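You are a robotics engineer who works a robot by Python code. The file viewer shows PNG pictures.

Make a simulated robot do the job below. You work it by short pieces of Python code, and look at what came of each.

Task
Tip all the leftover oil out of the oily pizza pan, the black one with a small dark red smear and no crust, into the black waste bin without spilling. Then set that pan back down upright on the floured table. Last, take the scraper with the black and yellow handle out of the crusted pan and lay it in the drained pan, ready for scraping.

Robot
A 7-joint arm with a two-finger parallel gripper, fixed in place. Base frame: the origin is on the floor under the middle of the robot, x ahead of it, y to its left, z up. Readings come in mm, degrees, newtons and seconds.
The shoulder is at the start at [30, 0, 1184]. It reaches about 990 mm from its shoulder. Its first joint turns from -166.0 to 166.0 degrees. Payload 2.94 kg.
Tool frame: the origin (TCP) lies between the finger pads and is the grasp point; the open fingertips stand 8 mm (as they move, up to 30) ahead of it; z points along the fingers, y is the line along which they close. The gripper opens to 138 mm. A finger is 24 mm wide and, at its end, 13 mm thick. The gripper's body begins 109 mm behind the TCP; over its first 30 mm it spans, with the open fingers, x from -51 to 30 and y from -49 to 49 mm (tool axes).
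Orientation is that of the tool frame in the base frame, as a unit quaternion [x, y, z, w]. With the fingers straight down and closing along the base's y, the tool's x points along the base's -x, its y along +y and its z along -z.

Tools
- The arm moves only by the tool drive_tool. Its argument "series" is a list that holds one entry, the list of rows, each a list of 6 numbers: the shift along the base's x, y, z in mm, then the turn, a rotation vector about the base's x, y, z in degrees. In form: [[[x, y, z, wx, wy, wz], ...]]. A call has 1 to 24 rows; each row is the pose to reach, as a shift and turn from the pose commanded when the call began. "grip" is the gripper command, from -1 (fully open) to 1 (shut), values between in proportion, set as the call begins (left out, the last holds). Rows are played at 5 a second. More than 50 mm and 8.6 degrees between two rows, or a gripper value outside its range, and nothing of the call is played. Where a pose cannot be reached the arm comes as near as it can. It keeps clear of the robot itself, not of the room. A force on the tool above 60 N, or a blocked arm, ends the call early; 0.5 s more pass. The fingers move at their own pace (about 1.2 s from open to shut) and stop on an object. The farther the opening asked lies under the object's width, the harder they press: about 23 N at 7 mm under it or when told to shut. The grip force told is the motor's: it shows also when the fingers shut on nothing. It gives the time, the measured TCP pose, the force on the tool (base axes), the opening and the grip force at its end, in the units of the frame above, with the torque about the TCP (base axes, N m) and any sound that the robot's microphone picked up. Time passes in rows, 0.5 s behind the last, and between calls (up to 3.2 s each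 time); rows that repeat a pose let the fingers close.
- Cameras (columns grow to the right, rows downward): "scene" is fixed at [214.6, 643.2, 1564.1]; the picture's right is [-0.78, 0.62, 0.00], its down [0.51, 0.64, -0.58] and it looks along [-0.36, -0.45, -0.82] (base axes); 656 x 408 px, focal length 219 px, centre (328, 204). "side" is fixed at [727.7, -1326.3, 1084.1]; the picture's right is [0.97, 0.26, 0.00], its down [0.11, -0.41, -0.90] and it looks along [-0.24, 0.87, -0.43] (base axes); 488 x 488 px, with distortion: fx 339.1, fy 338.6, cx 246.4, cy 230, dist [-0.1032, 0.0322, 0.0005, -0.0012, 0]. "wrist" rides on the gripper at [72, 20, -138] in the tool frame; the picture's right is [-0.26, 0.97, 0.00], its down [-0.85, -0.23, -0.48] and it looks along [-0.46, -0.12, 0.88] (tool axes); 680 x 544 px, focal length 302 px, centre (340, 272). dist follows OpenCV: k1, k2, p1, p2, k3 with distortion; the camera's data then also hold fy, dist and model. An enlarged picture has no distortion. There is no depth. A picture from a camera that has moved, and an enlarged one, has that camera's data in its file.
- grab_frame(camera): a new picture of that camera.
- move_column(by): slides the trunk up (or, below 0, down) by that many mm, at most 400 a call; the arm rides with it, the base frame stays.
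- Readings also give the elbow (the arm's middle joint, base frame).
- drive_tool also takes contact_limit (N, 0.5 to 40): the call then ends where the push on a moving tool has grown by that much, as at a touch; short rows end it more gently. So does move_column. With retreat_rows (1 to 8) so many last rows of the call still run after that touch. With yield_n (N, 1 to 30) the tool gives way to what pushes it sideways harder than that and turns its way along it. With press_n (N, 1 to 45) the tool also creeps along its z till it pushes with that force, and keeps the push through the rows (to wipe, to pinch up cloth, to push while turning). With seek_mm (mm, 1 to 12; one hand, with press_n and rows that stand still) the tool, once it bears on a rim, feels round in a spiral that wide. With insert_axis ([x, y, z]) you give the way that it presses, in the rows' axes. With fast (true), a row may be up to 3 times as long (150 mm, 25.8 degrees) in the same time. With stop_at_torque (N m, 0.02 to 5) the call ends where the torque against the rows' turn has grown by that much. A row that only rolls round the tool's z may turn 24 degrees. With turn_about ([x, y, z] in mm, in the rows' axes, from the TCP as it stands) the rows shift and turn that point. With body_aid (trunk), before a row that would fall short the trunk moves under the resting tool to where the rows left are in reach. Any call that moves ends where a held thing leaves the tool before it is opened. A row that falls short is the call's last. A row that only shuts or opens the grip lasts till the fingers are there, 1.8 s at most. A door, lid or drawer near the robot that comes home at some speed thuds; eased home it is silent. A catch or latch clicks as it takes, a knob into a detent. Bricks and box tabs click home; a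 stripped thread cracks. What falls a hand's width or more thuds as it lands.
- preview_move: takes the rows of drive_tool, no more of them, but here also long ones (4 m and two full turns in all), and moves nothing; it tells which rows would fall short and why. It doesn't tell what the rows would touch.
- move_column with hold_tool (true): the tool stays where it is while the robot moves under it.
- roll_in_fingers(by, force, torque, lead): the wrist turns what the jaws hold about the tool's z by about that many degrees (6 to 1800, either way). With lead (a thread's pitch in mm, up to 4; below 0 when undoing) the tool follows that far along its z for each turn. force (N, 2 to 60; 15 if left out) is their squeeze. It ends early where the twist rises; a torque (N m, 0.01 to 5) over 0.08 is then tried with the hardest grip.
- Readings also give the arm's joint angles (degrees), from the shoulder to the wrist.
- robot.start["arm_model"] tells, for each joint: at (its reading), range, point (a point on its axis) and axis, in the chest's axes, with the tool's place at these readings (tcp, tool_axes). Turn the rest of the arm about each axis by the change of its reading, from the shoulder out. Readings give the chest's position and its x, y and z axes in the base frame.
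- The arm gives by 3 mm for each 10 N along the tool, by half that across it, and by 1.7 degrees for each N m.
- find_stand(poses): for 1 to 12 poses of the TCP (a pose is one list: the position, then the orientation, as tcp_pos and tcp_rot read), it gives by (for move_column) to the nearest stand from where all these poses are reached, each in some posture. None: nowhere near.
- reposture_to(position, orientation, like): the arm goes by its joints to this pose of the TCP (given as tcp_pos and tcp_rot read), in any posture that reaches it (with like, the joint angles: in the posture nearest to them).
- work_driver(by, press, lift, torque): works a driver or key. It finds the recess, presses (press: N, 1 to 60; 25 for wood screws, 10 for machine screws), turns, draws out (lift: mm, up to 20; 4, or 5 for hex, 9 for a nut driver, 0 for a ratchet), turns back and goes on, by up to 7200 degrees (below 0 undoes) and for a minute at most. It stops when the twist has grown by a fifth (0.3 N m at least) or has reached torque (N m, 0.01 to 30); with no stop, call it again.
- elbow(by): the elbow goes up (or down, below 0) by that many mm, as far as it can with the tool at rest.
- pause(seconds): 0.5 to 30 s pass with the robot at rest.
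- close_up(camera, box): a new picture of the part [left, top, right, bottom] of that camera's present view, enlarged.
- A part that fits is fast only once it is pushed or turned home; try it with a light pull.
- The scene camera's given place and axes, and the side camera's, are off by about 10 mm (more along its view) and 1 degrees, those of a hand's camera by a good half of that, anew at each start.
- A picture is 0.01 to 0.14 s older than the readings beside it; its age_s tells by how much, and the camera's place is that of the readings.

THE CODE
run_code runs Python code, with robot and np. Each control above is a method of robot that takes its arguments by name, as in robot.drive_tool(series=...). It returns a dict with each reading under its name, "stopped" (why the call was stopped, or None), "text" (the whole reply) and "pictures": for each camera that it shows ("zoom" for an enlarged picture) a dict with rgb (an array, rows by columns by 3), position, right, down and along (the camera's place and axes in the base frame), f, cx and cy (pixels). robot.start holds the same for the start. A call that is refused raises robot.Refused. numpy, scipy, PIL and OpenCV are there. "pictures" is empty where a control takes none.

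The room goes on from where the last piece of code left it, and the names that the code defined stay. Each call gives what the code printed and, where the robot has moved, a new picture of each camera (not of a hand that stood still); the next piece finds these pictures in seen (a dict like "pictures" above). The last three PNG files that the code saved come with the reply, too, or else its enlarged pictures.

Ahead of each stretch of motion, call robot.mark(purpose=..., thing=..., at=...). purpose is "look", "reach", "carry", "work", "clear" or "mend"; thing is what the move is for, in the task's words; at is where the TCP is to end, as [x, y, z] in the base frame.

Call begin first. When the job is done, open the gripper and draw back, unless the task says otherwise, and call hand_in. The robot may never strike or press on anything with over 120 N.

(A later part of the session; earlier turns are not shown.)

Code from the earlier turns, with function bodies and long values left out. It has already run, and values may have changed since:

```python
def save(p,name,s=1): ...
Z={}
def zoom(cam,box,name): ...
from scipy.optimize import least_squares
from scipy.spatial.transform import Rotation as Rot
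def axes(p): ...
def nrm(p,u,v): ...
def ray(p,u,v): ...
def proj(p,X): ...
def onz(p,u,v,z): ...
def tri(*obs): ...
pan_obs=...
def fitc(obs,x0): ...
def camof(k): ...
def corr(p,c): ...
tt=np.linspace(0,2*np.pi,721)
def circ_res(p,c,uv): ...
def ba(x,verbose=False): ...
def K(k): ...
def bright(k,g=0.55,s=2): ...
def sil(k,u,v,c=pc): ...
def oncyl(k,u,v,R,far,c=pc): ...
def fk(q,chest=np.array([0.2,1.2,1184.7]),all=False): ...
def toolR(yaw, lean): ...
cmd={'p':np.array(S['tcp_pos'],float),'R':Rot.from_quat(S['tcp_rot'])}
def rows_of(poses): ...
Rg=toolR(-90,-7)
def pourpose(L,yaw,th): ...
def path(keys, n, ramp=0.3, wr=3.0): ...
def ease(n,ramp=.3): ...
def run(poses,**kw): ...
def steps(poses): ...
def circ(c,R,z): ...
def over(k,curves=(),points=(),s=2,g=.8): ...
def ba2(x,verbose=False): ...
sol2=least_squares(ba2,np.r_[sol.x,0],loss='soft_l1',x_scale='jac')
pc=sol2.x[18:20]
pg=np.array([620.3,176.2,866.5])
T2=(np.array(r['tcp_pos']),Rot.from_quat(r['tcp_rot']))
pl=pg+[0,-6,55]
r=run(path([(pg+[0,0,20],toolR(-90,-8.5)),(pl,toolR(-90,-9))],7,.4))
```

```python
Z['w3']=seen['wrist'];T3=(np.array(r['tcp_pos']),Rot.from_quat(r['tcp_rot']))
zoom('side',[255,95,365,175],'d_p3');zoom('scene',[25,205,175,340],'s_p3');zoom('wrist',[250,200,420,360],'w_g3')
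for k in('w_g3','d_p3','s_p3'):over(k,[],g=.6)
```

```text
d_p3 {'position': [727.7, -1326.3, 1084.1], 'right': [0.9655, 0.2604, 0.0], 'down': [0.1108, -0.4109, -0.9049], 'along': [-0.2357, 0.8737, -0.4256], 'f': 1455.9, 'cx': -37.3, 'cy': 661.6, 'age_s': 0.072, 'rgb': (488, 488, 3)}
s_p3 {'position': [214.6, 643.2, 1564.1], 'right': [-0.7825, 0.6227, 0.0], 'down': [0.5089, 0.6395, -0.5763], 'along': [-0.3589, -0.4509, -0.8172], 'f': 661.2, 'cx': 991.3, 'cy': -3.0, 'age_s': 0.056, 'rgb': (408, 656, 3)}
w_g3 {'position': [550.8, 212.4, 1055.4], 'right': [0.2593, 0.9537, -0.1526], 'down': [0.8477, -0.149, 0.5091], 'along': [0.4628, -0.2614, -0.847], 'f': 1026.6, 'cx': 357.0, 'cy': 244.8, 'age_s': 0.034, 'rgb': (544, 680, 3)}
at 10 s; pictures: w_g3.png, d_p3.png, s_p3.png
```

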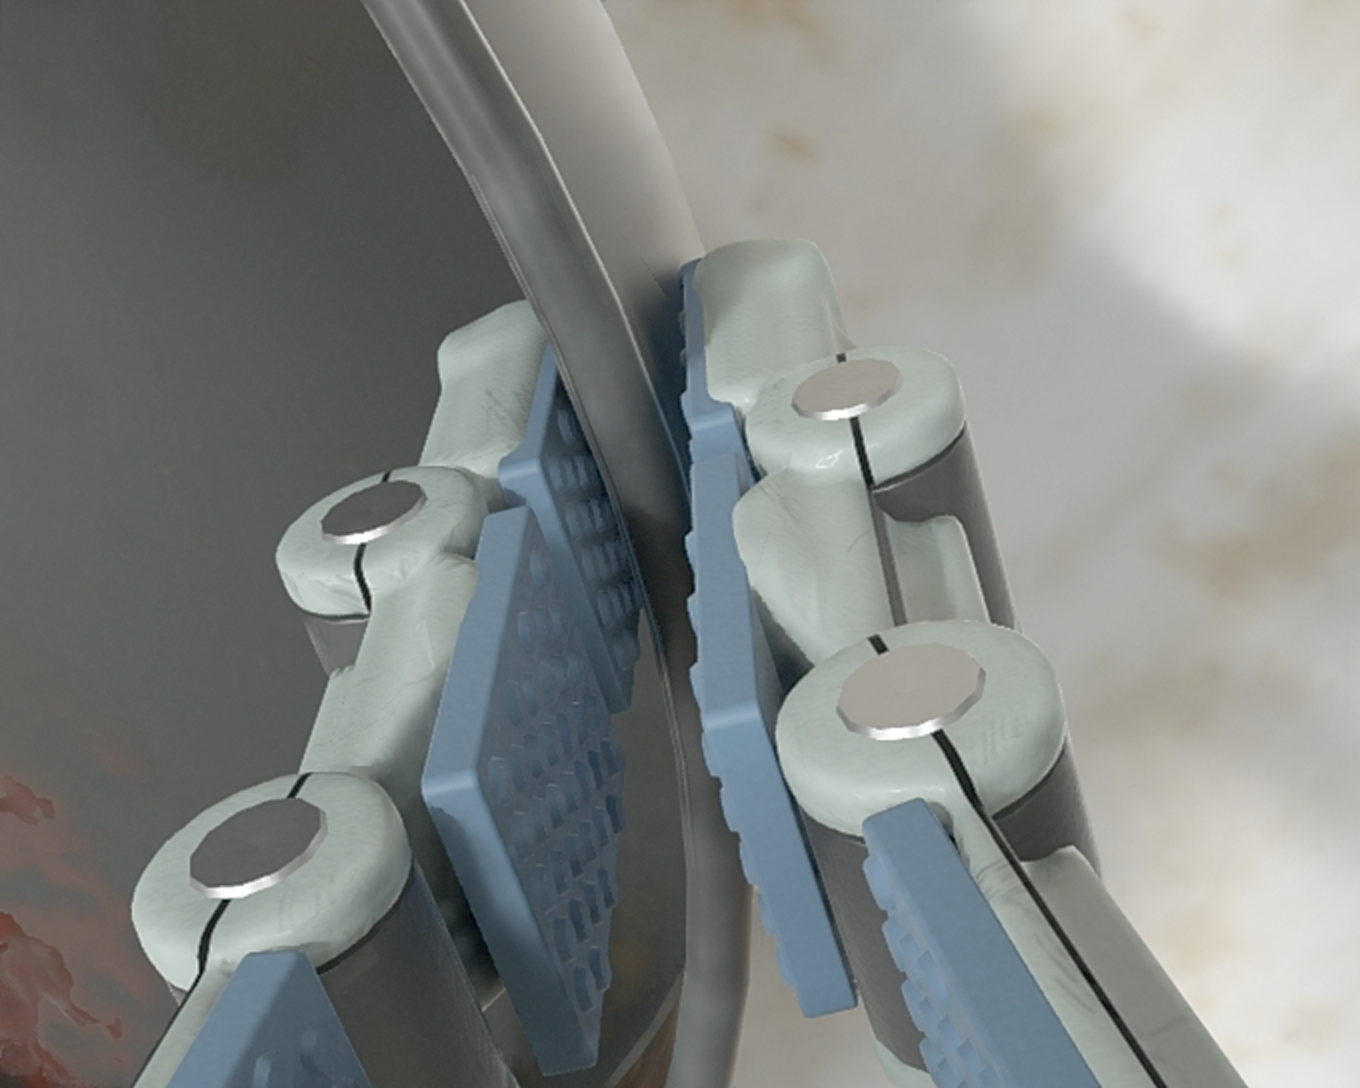

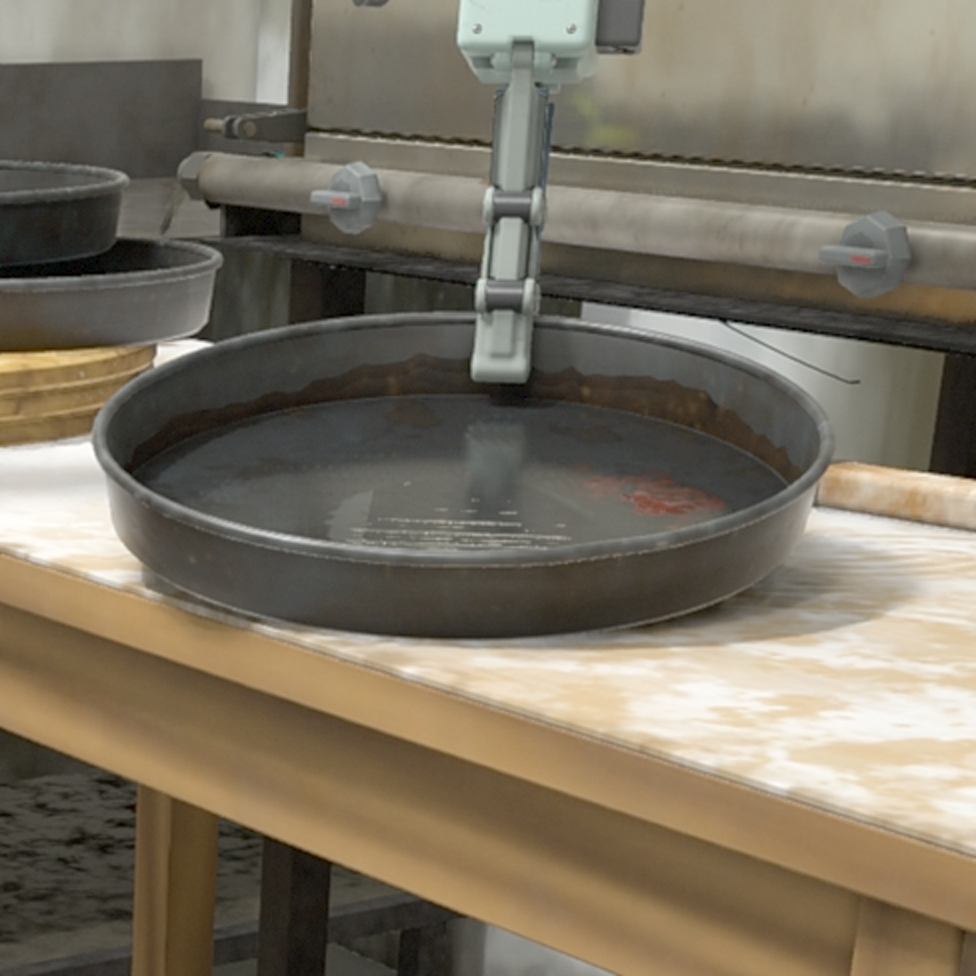

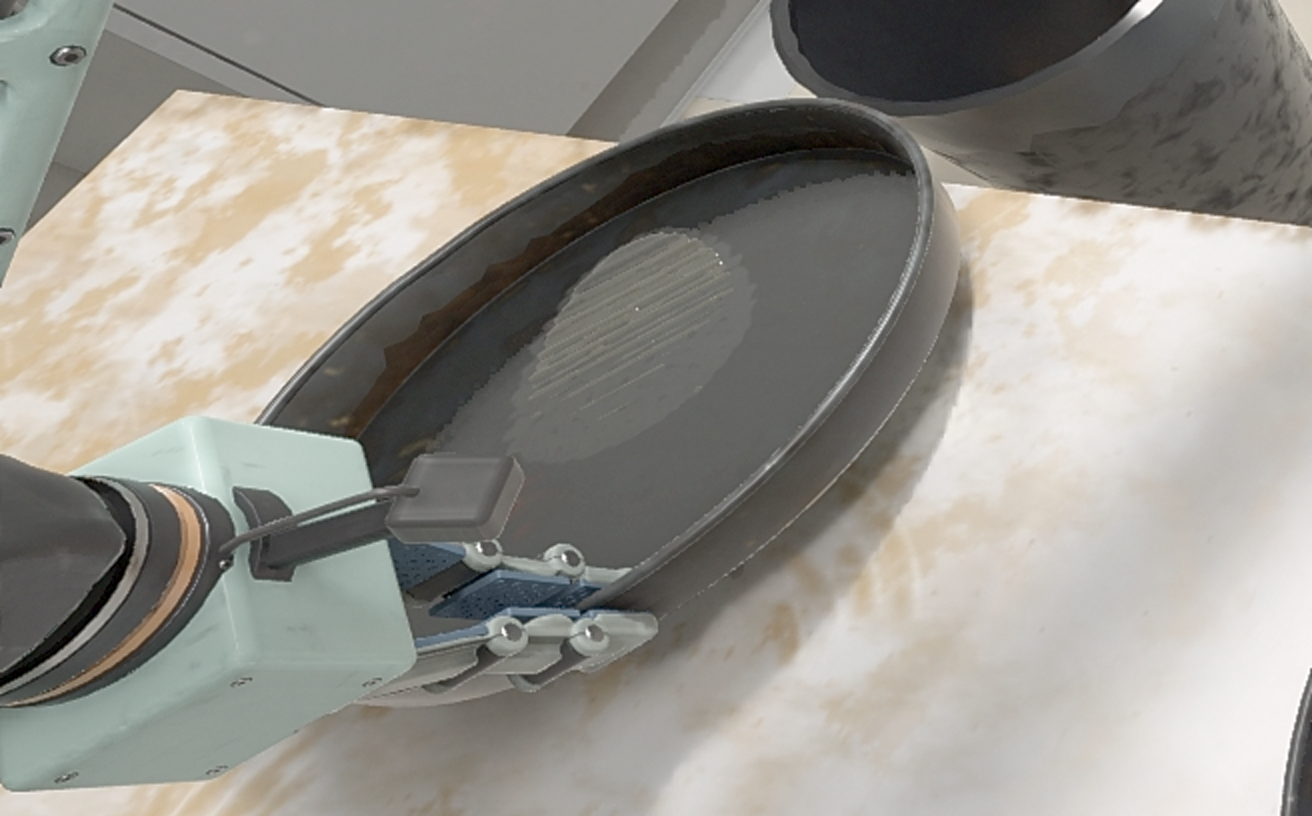

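```python
def circ3(x,R=157.,dz=0):
    M=Rot.from_rotvec(np.radians([x[3],x[4],0]));return M.apply(np.c_[R*np.cos(tt),R*np.sin(tt),np.full_like(tt,dz)])+x[:3]
def res3(p,x,uv):
    C=circ3(x);q=proj(p,C);out=[];o=np.array(p['position'])
    for u,v in uv:
        _,d=ray(p,u,v);D=C-o;dist=np.linalg.norm(D-np.outer(D@d,d),axis=1);i=dist[:-1].argmin()
        t=C[i+1]-C[i-1 if i else -2];n=np.cross(t,d);n/=np.linalg.norm(n)
        if n@(C[i]-x[:3])<0:n=-n
        out.append(-(D[i]@n)-2.7)
    return np.array(out)
def fit3(obs,x0,s=2):
    r=least_squares(lambda x:np.concatenate([res3(K(k),x,np.array(obs[k])/s) for k in obs]),x0,loss='soft_l1');print('pan',r.x.round(1),'rms',np.sqrt((r.fun**2).mean()).round(2),'lowest',circ3(r.x,150,-37.5)[:,2].min().round(1));return r.x
x_0=fit3(pan_obs,[620,20,867,0,0],1)
x3=fit3({'d_p3':[(92,437),(130,380),(250,330),(440,311),(640,327),(780,374),(834,443)],'s_p3':[(260,420),(400,280),(550,175),(700,114),(810,97),(890,115),(925,160)]},[620,20,895,10,0])
print(robot.pause(seconds=0.5)['text'])
```

```text
pan [6.200e+02 1.910e+01 8.664e+02 1.000e-01 0.000e+00] rms 1.11 lowest 828.7
pan [6.148e+02 1.450e+01 8.928e+02 1.060e+01 8.000e-01] rms 0.54 lowest 828.3
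t: 10.7
tcp_pos: [622.9, 168.5, 920.3]
tcp_rot: [0.0, 0.997, -0.081, 0.001]
ft_force: [-0.1, 0.2, -5.0]
mean force: [0.12, 0.63, -5.15]
wrist_torque: [0.64, -0.01, -0.03]
gripper_width: 9.1
grasp_force: 22.3
joint angles: [-18.0, 56.3, 3.3, 67.5, -13.3, 59.9, 26.8]
elbow: [332.8, 99.6, 1354.8]
trunk travel left (down, up): [-405.0, 49.0]
chest position: [-0.3, 1.2, 1184.5]
chest axes: [[1.0, 0.0, -0.0005], [0.0, 1.0, -0.0001], [0.0005, 0.0001, 1.0]]
at 11 s; pictures: scene, wrist, side
```

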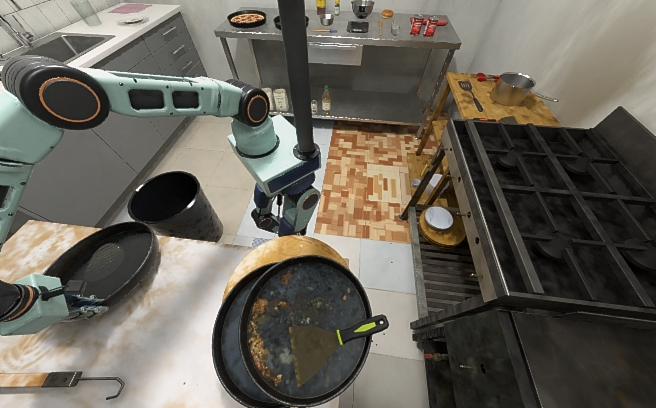

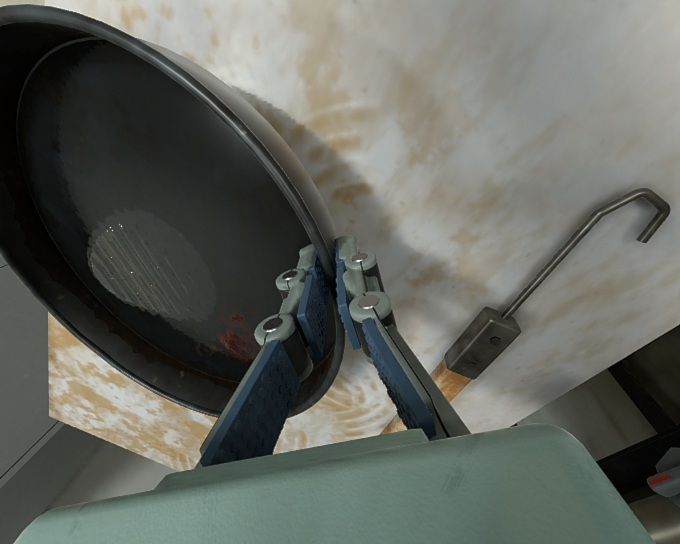

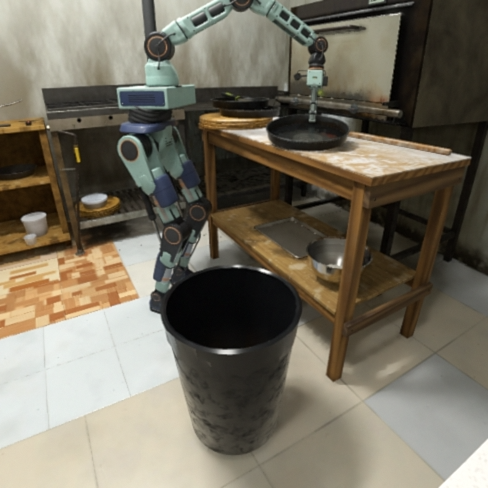

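```python
pl2=cmd['p']+[0,-9,30]
robot.mark(purpose='carry',thing='oily pizza pan',at=pl2.round(0).tolist())
r=run(path([(pl2,cmd['R'])],5,.4))
Z['w4']=r['pictures']['wrist'];T4=(np.array(r['tcp_pos']),Rot.from_quat(r['tcp_rot']))
zoom('side',[255,90,365,170],'d_p4');zoom('scene',[15,200,175,340],'s_p4');zoom('wrist',[250,200,420,360],'w_g4')
for k in('w_g4','d_p4','s_p4'):over(k,[],g=.6)
```

```text
t: 12.8
tcp_pos: [621.1, 159.2, 951.4]
tcp_rot: [-0.001, 0.997, -0.081, 0.002]
ft_force: [0.1, 0.8, -4.8]
wrist_torque: [0.62, -0.02, 0.03]
gripper_width: 12.2
grasp_force: 22.6
joint angles: [-17.2, 52.9, 3.3, 68.5, -13.0, 62.1, 25.5]
elbow: [324.2, 91.8, 1377.5]
joints allow a turn about the tool's z of: [180.0, -220.0]
trunk travel left (down, up): [-405.0, 49.0]
chest position: [-0.3, 1.1, 1184.5]
chest axes: [[1.0, 0.0, -0.0005], [0.0, 1.0, -0.0001], [0.0005, 0.0001, 1.0]]
err [ 0.8 -2.  -0.1] [-0.29 -0.22  0.13]
Traceback (most recent call last):
  File "code21", line 5, in <module>
    Z['w4']=r['pictures']['wrist'];T4=(np.array(r['tcp_pos']),Rot.from_quat(r['tcp_rot']))
            ~~~~~~~~~~~~~^^^^^^^^^
KeyError: 'wrist'
at 13 s; pictures: scene, wrist, side
```

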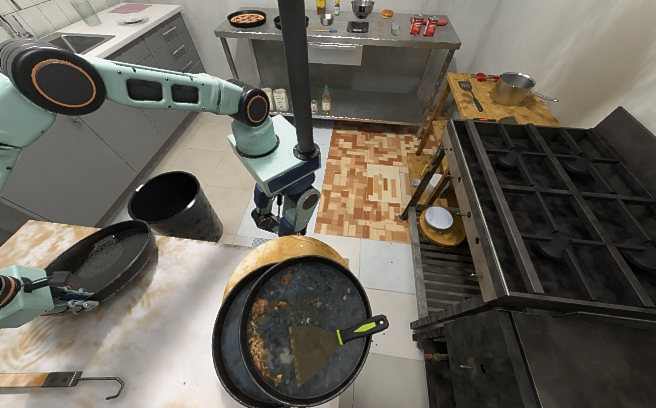

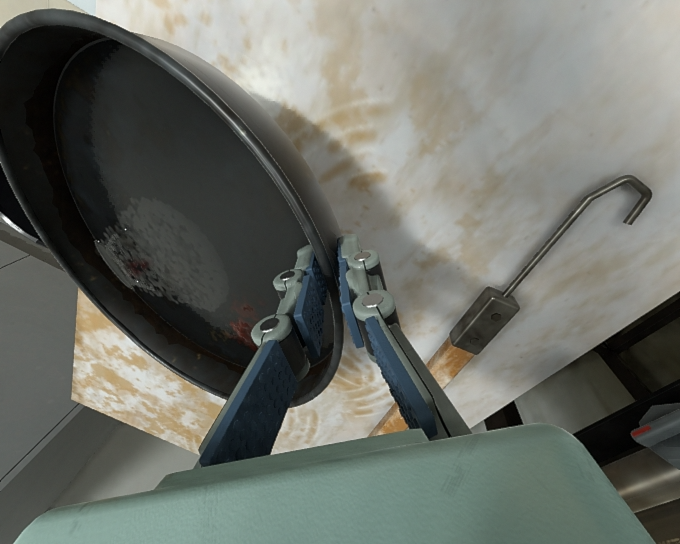

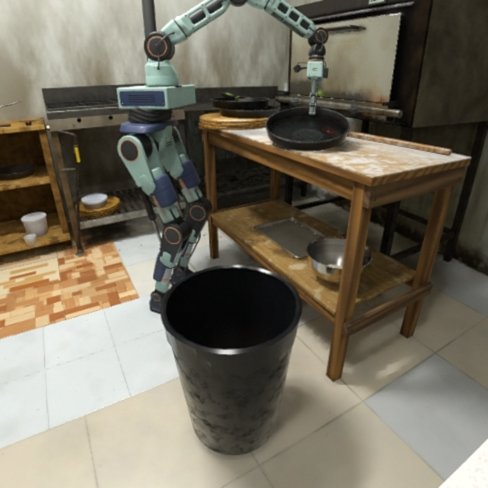

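```python
Z['w4']=seen['wrist'];T4=(np.array(r['tcp_pos']),Rot.from_quat(r['tcp_rot']))
zoom('side',[255,90,365,170],'d_p4');zoom('scene',[15,200,175,340],'s_p4');zoom('scene',[45,275,110,325],'s_g4')
for k in('s_g4','d_p4','s_p4'):over(k,[],g=.6)
```

```text
d_p4 {'position': [727.7, -1326.3, 1084.1], 'right': [0.9655, 0.2604, 0.0], 'down': [0.1108, -0.4109, -0.9049], 'along': [-0.2357, 0.8737, -0.4256], 'f': 1454.8, 'cx': -37.3, 'cy': 683.4, 'age_s': 0.084, 'rgb': (488, 488, 3)}
s_p4 {'position': [214.6, 643.2, 1564.1], 'right': [-0.7825, 0.6227, 0.0], 'down': [0.5089, 0.6395, -0.5763], 'along': [-0.3589, -0.4509, -0.8172], 'f': 637.5, 'cx': 955.9, 'cy': 11.7, 'age_s': 0.068, 'rgb': (408, 656, 3)}
s_g4 {'position': [214.6, 643.2, 1564.1], 'right': [-0.7825, 0.6227, 0.0], 'down': [0.5089, 0.6395, -0.5763], 'along': [-0.3589, -0.4509, -0.8172], 'f': 1785.1, 'cx': 2372.1, 'cy': -579.4, 'age_s': 0.068, 'rgb': (408, 656, 3)}
at 13 s; pictures: s_g4.png, d_p4.png, s_p4.png
```

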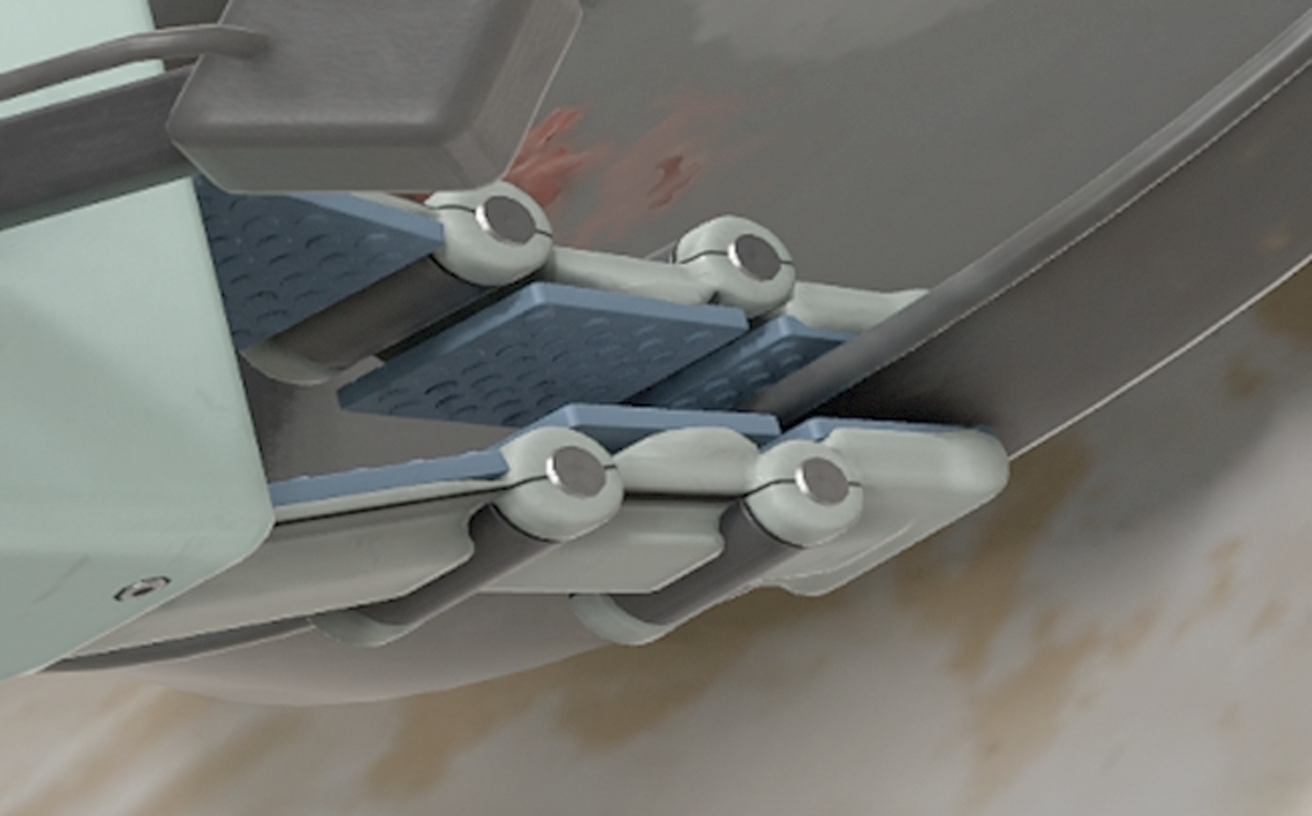

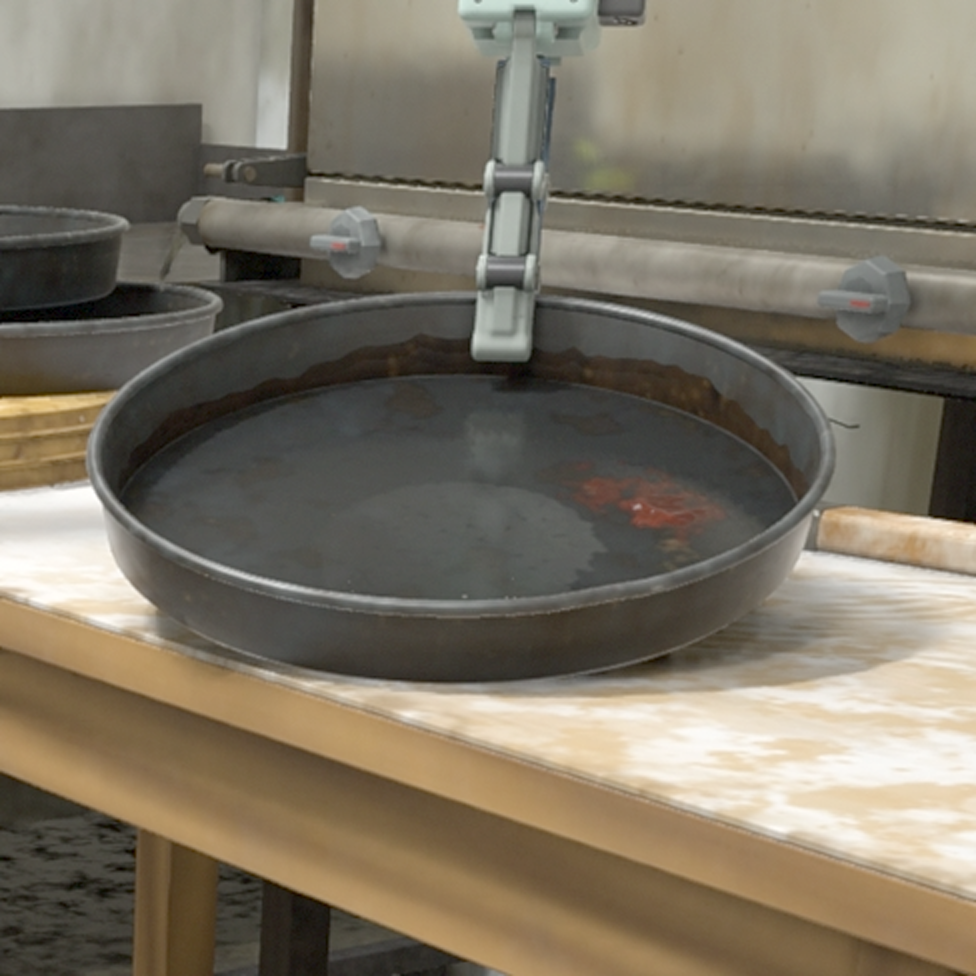

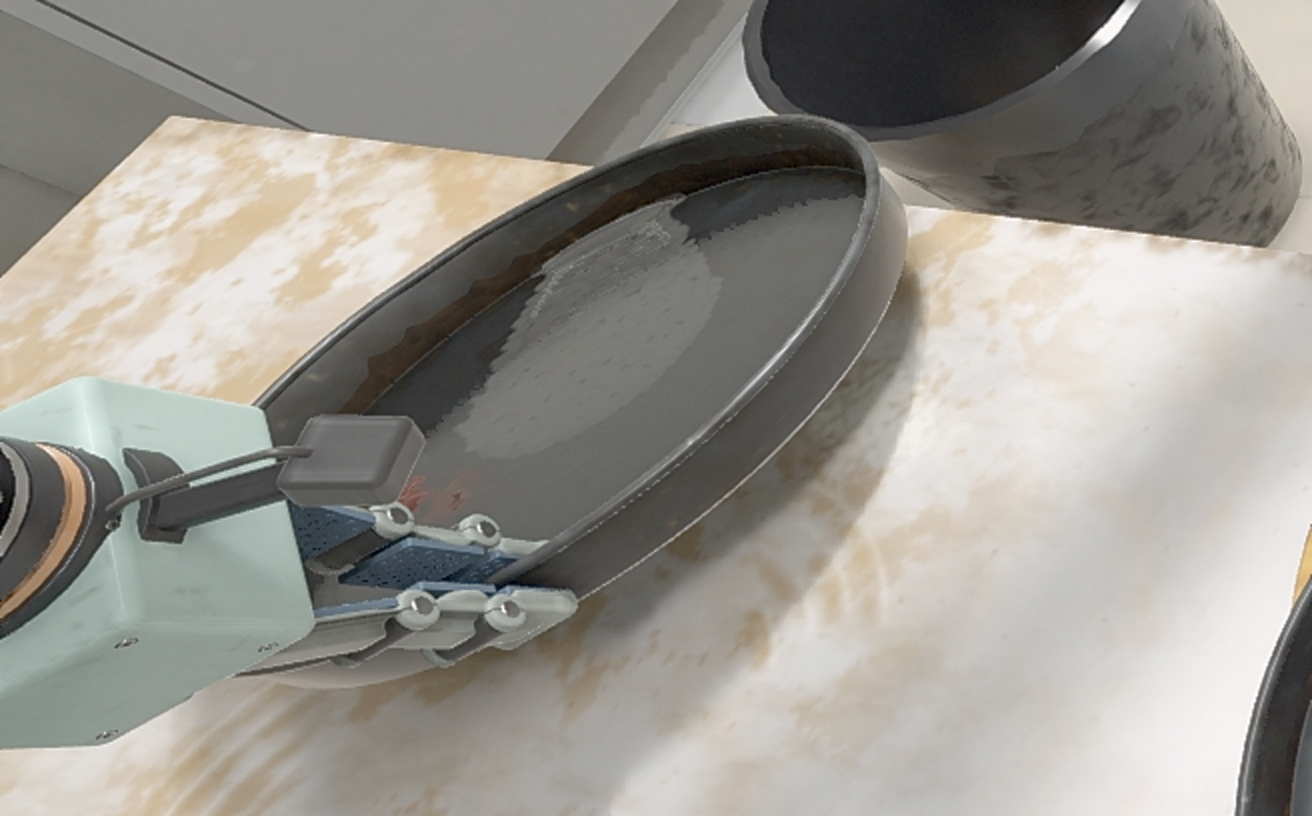

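```python
x4=fit3({'d_p4':[(86,463),(118,390),(240,320),(440,291),(640,305),(780,365),(836,455)],'s_p4':[(255,403),(400,279),(550,188),(700,131),(800,114),(850,128),(876,165)]},[615,10,905,16,0])
def rimT(x,T):
    C=T[1].inv().apply(circ3(x)-T[0]);i=np.argmin(np.abs(C[:,0])+1e3*(C[:,1]<-100));return C[i].round(1)
print(rimT(x_0,T2),rimT(x3,T3),rimT(x4,T4))
def ontool(k,u,v,T,x):
    o,d=ray(K(k),u/2,v/2);o=T[1].inv().apply(o-T[0]);d=T[1].inv().apply(d);return (o+d*(x-o[0])/d[0]).round(1)
for n,u,v in[('outer pad top',815,419),('outer pad tip',995,430),('inner pad top',790,335),('inner mid pad low',745,328),('inner mid pad top',540,305),('outer mid low',780,418),('outer mid top',572,404)]:print(n,ontool('s_g4',u,v,T4,12))
g=np.arange(-160,160,.5);GX,GY=np.meshgrid(g,g);RR=np.hypot(GX,GY)
def cap(th,free=0):
    zb=np.clip((RR-150.5)/np.tan(np.radians(7)),0,None);zs=38-free/np.cos(np.radians(th))-(155.2-GY)*np.tan(np.radians(th));return (np.clip(zs-zb,0,None)*(RR<155.2)).sum()*.25/1000
for th in(30,35,40,45,50,55,60,65,70):print(th,round(cap(th)),round(6.1*(.155*np.cos(np.radians(th))-.017*np.sin(np.radians(th))),2))
zoom('scene',[75,215,145,270],'s_o4');over('s_o4',g=.6)
```

```text
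pan [6.137e+02 8.400e+00 9.078e+02 1.660e+01 7.000e-01] rms 0.79 lowest 829.0
[ 0.1  2.  -0.5] [-0.5 -0.1 -1. ] [ 0.3 -0.6 -1. ]
outer pad top [12.   8.2 -5.4]
outer pad tip [12.   7.4 28.1]
inner pad top [12.  -6.6 -5.3]
inner mid pad low [ 12.   -6.9 -12.9]
inner mid pad top [ 12.  -7. -46.]
outer mid low [ 12.    8.6 -11.5]
outer mid top [ 12.    9.2 -45.4]
30 161 0.77
35 119 0.72
40 89 0.66
45 66 0.6
50 49 0.53
55 36 0.46
60 25 0.38
65 16 0.31
70 10 0.23
s_o4 {'position': [214.6, 643.2, 1564.1], 'right': [-0.7825, 0.6227, 0.0], 'down': [0.5089, 0.6395, -0.5763], 'along': [-0.3589, -0.4509, -0.8172], 'f': 1622.8, 'cx': 1945.2, 'cy': -81.6, 'age_s': 0.068, 'rgb': (408, 656, 3)}
at 13 s; pictures: s_o4.png
```

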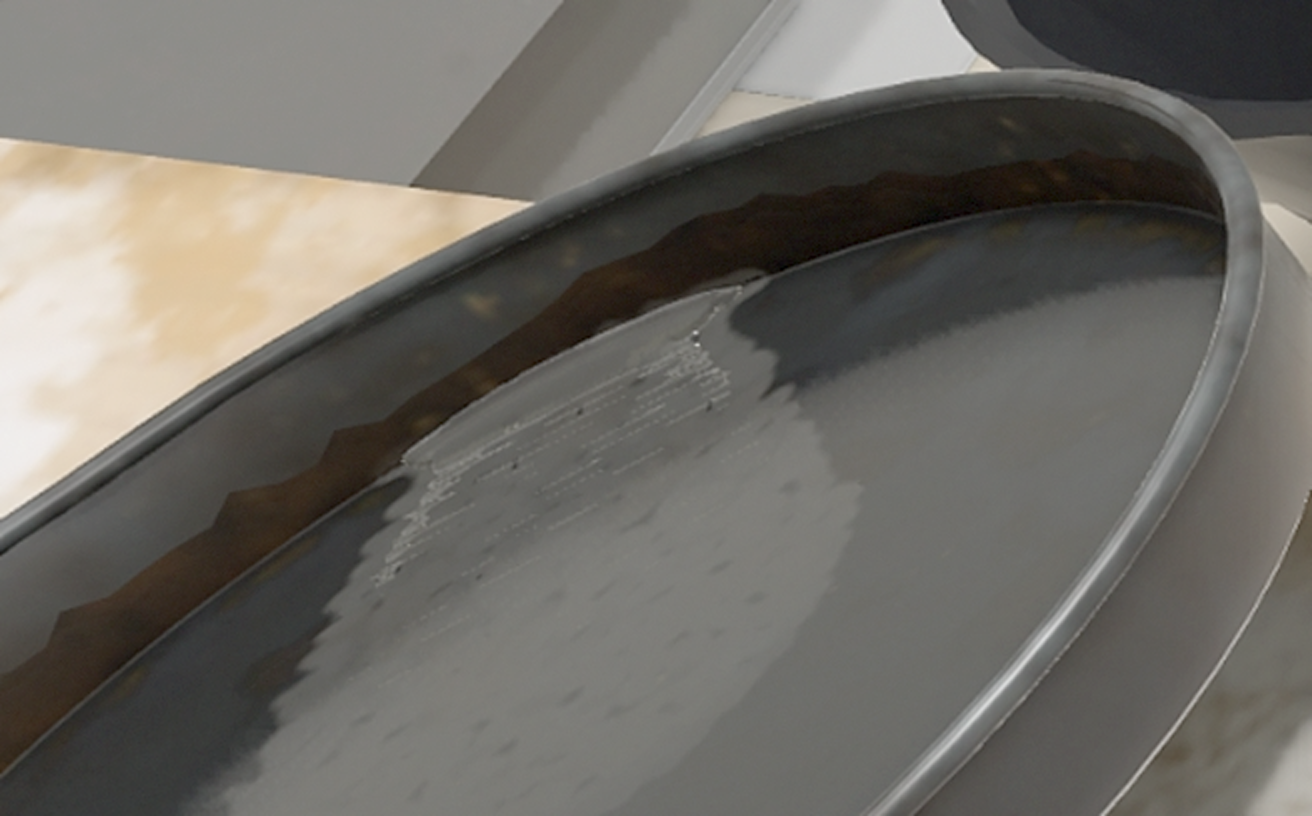

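```python
B=circ3(x4,150.5,-37.5);piv=B[B[:,2].argmin()];print(piv)
G0=cmd['p']+cmd['R'].apply([0,0,13])
ps=[]
for u in ease(16,.3):
    dth=u*(49-16.6);lean=-9+(37.5+9)*u
    G=piv+Rot.from_rotvec([np.radians(dth),0,0]).apply(G0-piv);R=toolR(-90,lean);ps.append((G-R.apply([0,0,13]),R))
print(steps(ps),ps[-1][0]);pv=robot.preview_move(series=[rows_of(ps)])['text'];print(pv)
assert 'every row' in pv
robot.mark(purpose='carry',thing='oily pizza pan',at=ps[-1][0].round(0).tolist())
r=run(ps)
```

```text
[ 619.47976196 -124.96329992  828.85651515]
[(2.3, 0.6), (6.7, 1.7), (10.3, 2.7), (12.9, 3.4), (14.1, 3.7), (14.1, 3.7), (14.1, 3.7), (14.1, 3.7), (14.1, 3.7), (14.1, 3.7), (14.0, 3.7), (14.0, 3.7), (12.8, 3.4), (10.2, 2.7), (6.6, 1.7), (2.3, 0.6)] [ 620.3          48.18572405 1084.12458142]
every row is in reach
t: 17.5
tcp_pos: [620.9, 46.6, 1085.6]
tcp_rot: [-0.002, 0.948, 0.318, 0.001]
ft_force: [1.1, 0.3, -6.4]
wrist_torque: [0.47, -0.01, 0.0]
gripper_width: 5.4
grasp_force: 21.8
joint angles: [27.9, 46.3, 28.9, 72.3, 17.4, 70.5, -12.9]
elbow: [287.0, -113.6, 1413.2]
joints allow a turn about the tool's z of: [200.0, -200.0]
trunk travel left (down, up): [-405.0, 49.0]
chest position: [0.3, 0.5, 1183.5]
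chest axes: [[1.0, 0.0, -0.0006], [0.0, 1.0, 0.0], [0.0006, 0.0, 1.0]]
err [ 0.6 -1.6  1.5] [-0.41 -0.18  0.18]
at 18 s; pictures: scene, wrist, side
```

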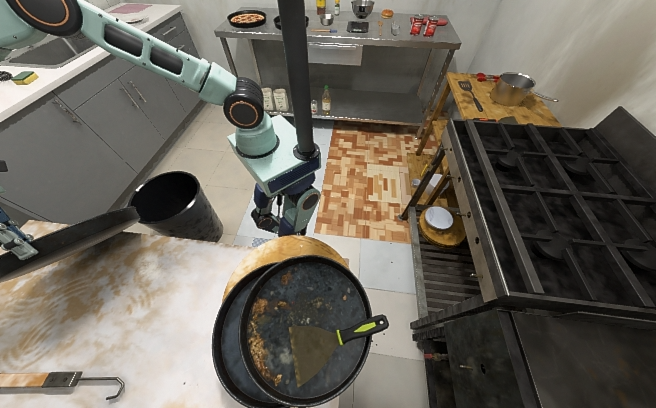

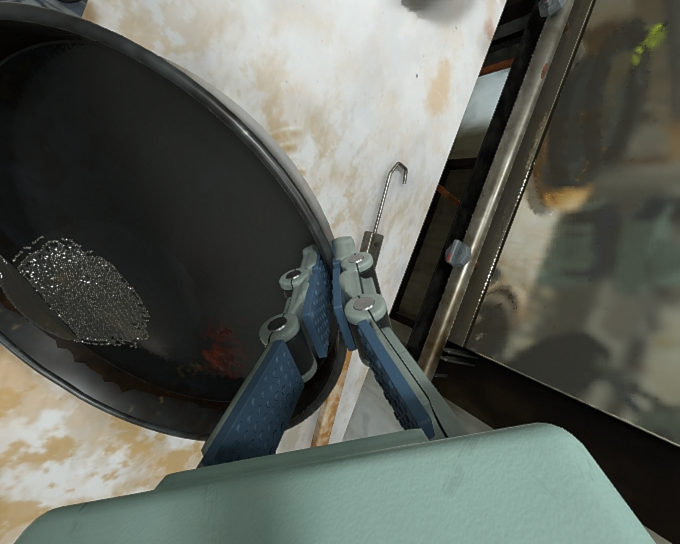

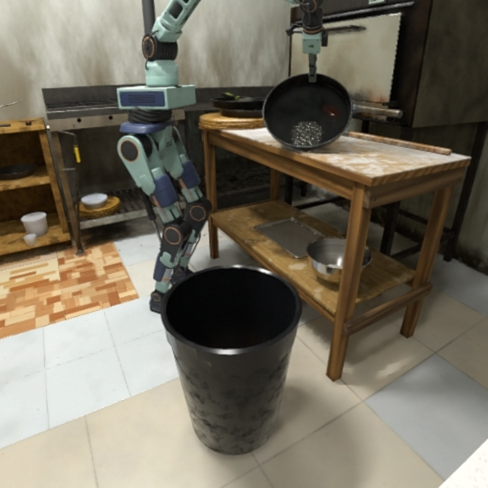

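```python
Z['w5']=seen['wrist'];T5=(np.array(r['tcp_pos']),Rot.from_quat(r['tcp_rot']))
zoom('side',[255,62,365,162],'d_p5');zoom('scene',[0,185,160,300],'s_p5');zoom('wrist',[0,220,200,420],'w_o5')
for k in('w_o5','d_p5','s_p5'):over(k,[],g=.55)
```

```text
d_p5 {'position': [727.7, -1326.3, 1084.1], 'right': [0.9655, 0.2604, 0.0], 'down': [0.1108, -0.4109, -0.9049], 'along': [-0.2357, 0.8737, -0.4256], 'f': 1442.9, 'cx': -37.0, 'cy': 761.5, 'age_s': 0.061, 'rgb': (488, 488, 3)}
s_p5 {'position': [214.6, 643.2, 1564.1], 'right': [-0.7825, 0.6227, 0.0], 'down': [0.5089, 0.6395, -0.5763], 'along': [-0.3589, -0.4509, -0.8172], 'f': 776.1, 'cx': 1163.7, 'cy': 67.4, 'age_s': 0.112, 'rgb': (408, 656, 3)}
w_o5 {'position': [549.4, -20.2, 1207.2], 'right': [0.2593, 0.7711, 0.5815], 'down': [0.8491, -0.469, 0.2432], 'along': [0.4602, 0.4306, -0.7764], 'f': 821.2, 'cx': 924.8, 'cy': 141.4, 'age_s': 0.023, 'rgb': (544, 680, 3)}
at 18 s; pictures: w_o5.png, d_p5.png, s_p5.png
```

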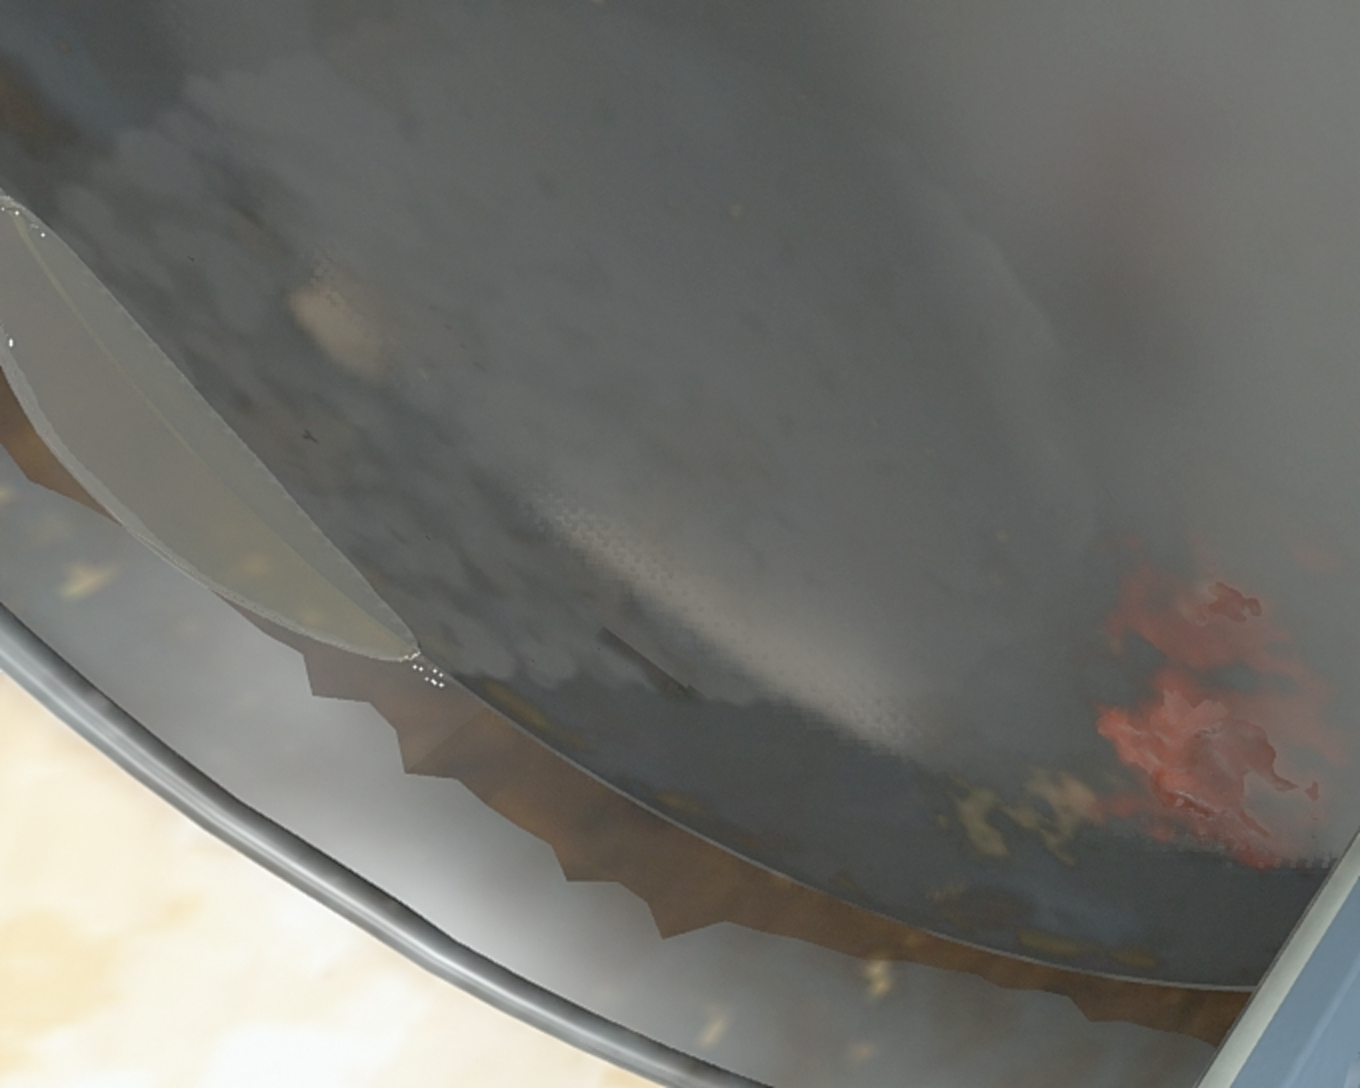

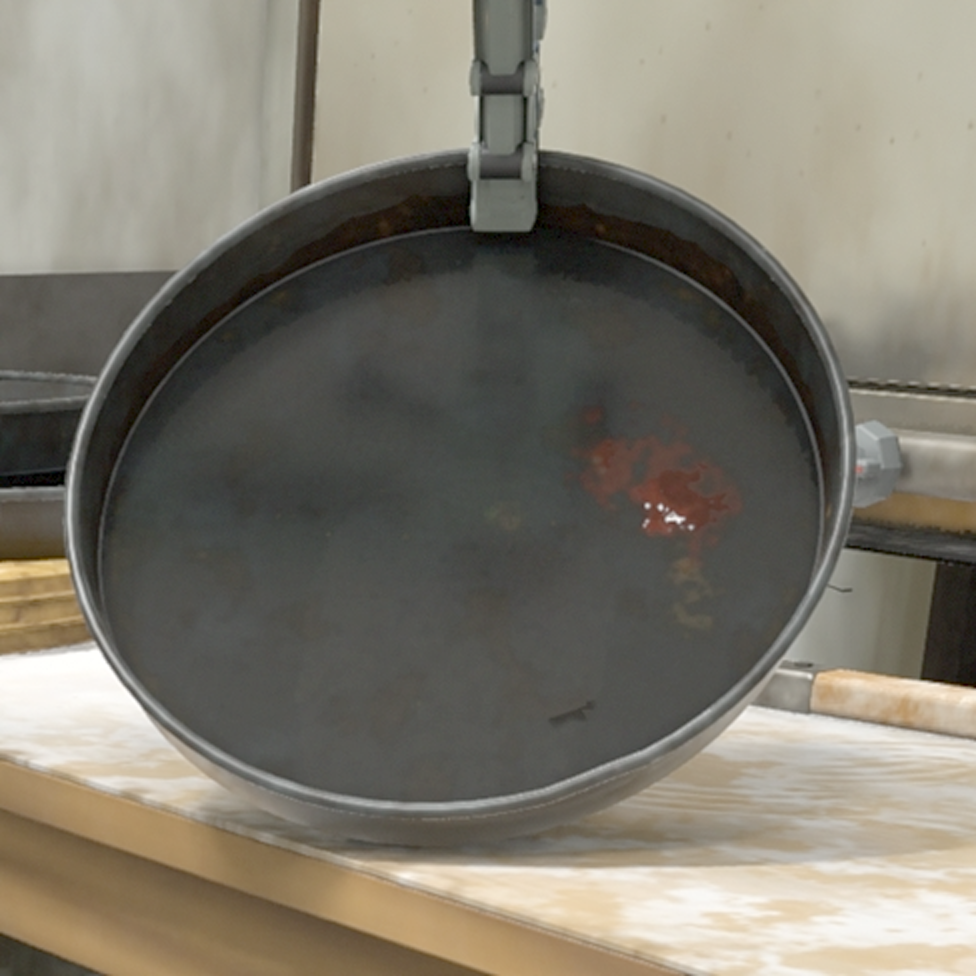

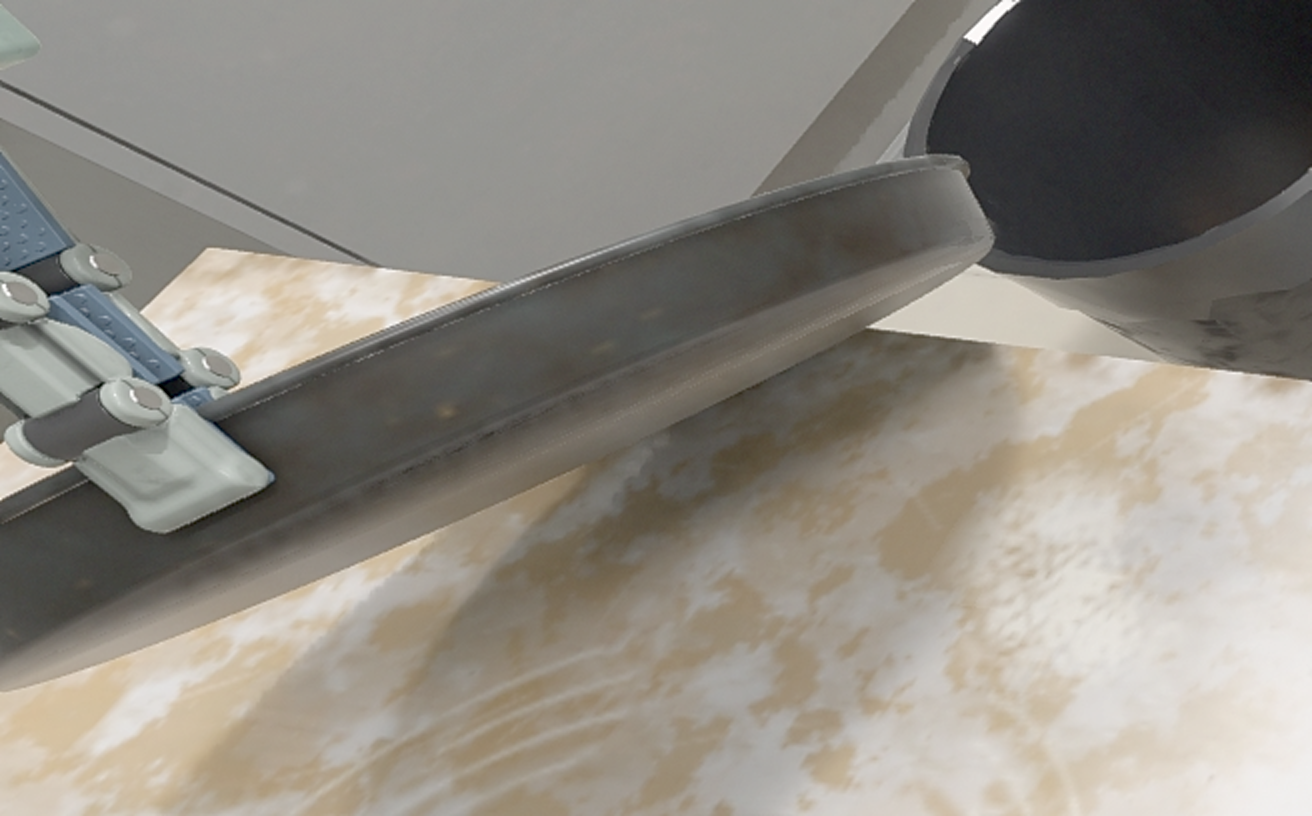

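```python
x5=fit3({'d_p5':[(65,510),(95,385),(180,268),(300,188),(440,151),(600,160),(750,232),(835,355),(857,470),(820,600)],'w_o5':[(0,666),(210,832),(440,980),(650,1087)],'s_p5':[(400,323),(700,213),(940,154),(969,168)]},[618,-55,970,49,0])
C=circ3(x5);lip=C[C[:,2].argmin()];lipT=T5[1].inv().apply(lip-T5[0]);print(lip,lipT,rimT(x5,T5))
off=x5[3]-37.5;print('pan tilt - lean',off)
panT=T5[1].inv().apply(np.r_[circ3(x5,160)[::10],circ3(x5,152,-37.5)[::10]]-T5[0])
bc=sol2.x[22:24];bz=sol2.x[24]
def pp(L,yaw,th):
    R=toolR(yaw,th-off);return np.array(L,float)-R.apply(lipT),R
def check(ps):
    for (p,R),st in zip(ps,steps(ps)):
        Q=R.apply(panT)+p;e=(438-Q[:,0]-Q[:,1])/1.414;h=Q[:,2]-829
        dt=np.where((e>0)&(h>0),np.hypot(e,h),np.maximum(e,h)).min()
        db=np.hypot(np.linalg.norm(Q[:,:2]-bc,axis=1)-190,Q[:,2]-bz).min()
        L=R.apply(lipT)+p;w=p-R.apply([0,0,272])
        print(st,'tcp',p.round(0),'lip',L.round(0),'tilt',round(np.degrees(np.arccos(-R.apply([0,0,1])[2]))+off,1),'table',round(dt),'binrim',round(db),'off',round(np.linalg.norm(L[:2]-bc)),'reach',round(np.linalg.norm(w-[30,0,1184])))
carry=[pp((612,-165,890),-91,50),pp((555,-330,900),-106,50),pp((480,-490,830),-128,50),pp((452,-532,690),-138,50),pp((448,-536,575),-140,52)]
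ps=path(carry,24,.25);check(ps)
pour=[pp((448,-538,565),-150,70),pp((456,-540,565),-162,88),pp((465,-542,575),-174,108)]
check(pour)
print(robot.preview_move(series=[rows_of(carry+pour)])['text'])
```

```text
pan [ 6.148e+02 -5.400e+01  9.675e+02  4.840e+01  3.000e-01] rms 0.49 lowest 830.4
[ 615.89742965 -158.140108    850.01908477] [   6.39523302 -305.36223297   64.4586133 ] [0.3 2.4 2.8]
pan tilt - lean 10.922732368414316
(5.7, 0.2) tcp [ 621.   47. 1090.] lip [ 614. -155.  852.] tilt 48.6 table 2 binrim 435 off 453 reach 614
(17.4, 0.6) tcp [ 621.   44. 1107.] lip [ 614. -156.  867.] tilt 49.2 table 18 binrim 447 off 452 reach 619
(23.0, 0.9) tcp [ 622.   36. 1128.] lip [ 613. -161.  886.] tilt 49.9 table 37 binrim 460 off 447 reach 625
(16.0, 1.0) tcp [ 622.   21. 1135.] lip [ 609. -175.  892.] tilt 50.0 table 43 binrim 458 off 433 reach 627
(27.1, 2.1) tcp [ 621.   -6. 1138.] lip [ 601. -201.  895.] tilt 50.1 table 46 binrim 447 off 405 reach 628
(37.2, 3.1) tcp [ 620.  -43. 1140.] lip [ 589. -237.  898.] tilt 50.1 table 53 binrim 432 off 367 reach 630
(41.3, 3.6) tcp [ 618.  -84. 1142.] lip [ 576. -276.  899.] tilt 50.0 table 67 binrim 415 off 326 reach 634
(40.1, 3.7) tcp [ 616. -124. 1142.] lip [ 562. -313.  900.] tilt 50.0 table 86 binrim 402 off 287 reach 640
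(35.5, 3.4) tcp [ 615. -160. 1142.] lip [ 549. -345.  899.] tilt 50.0 table 105 binrim 392 off 253 reach 645
(36.7, 3.7) tcp [ 613. -196. 1137.] lip [ 535. -377.  894.] tilt 50.0 table 124 binrim 380 off 219 reach 651
(38.1, 4.0) tcp [ 611. -233. 1127.] lip [ 522. -408.  885.] tilt 50.0 table 143 binrim 366 off 186 reach 657
(37.8, 4.0) tcp [ 610. -268. 1114.] lip [ 508. -436.  871.] tilt 50.0 table 161 binrim 352 off 155 reach 663
(35.9, 3.8) tcp [ 608. -301. 1098.] lip [ 495. -462.  856.] tilt 50.0 table 177 binrim 338 off 129 reach 669
(32.2, 3.4) tcp [ 607. -328. 1081.] lip [ 485. -482.  839.] tilt 50.0 table 190 binrim 324 off 108 reach 674
(28.6, 2.9) tcp [ 605. -349. 1062.] lip [ 476. -497.  820.] tilt 50.0 table 196 binrim 307 off 94 reach 677
(34.0, 2.8) tcp [ 605. -368. 1034.] lip [ 468. -509.  792.] tilt 49.9 table 195 binrim 282 off 84 reach 678
(38.5, 2.6) tcp [ 604. -385.  999.] lip [ 460. -520.  757.] tilt 49.8 table 186 binrim 250 off 76 reach 680
(39.5, 2.1) tcp [ 603. -398.  962.] lip [ 455. -528.  720.] tilt 49.8 table 170 binrim 215 off 72 reach 683
(36.4, 1.3) tcp [ 602. -407.  927.] lip [ 452. -533.  684.] tilt 50.1 table 157 binrim 182 off 69 reach 686
(33.0, 1.0) tcp [ 600. -413.  894.] lip [ 450. -536.  650.] tilt 50.5 table 151 binrim 151 off 67 reach 690
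(29.0, 0.8) tcp [ 599. -417.  866.] lip [ 449. -537.  620.] tilt 51.0 table 150 binrim 123 off 67 reach 695
(22.6, 0.6) tcp [ 597. -419.  843.] lip [ 448. -537.  596.] tilt 51.5 table 152 binrim 101 off 67 reach 699
(14.3, 0.4) tcp [ 596. -420.  829.] lip [ 448. -536.  580.] tilt 51.9 table 153 binrim 87 off 68 reach 702
(4.9, 0.1) tcp [ 596. -420.  824.] lip [ 448. -536.  575.] tilt 52.0 table 154 binrim 82 off 68 reach 703
(591.1, 63.4) tcp [ 539. -493.  860.] lip [ 448. -538.  565.] tilt 70.0 table 226 binrim 89 off 66 reach 707
(93.5, 21.6) tcp [ 463. -544.  877.] lip [ 456. -540.  565.] tilt 88.0 table 263 binrim 98 off 60 reach 697
(99.9, 23.3) tcp [ 365. -559.  870.] lip [ 465. -542.  575.] tilt 108.0 table 273 binrim 109 off 54 reach 685
every row is in reach
at 18 s; pictures: scene, wrist, side
```

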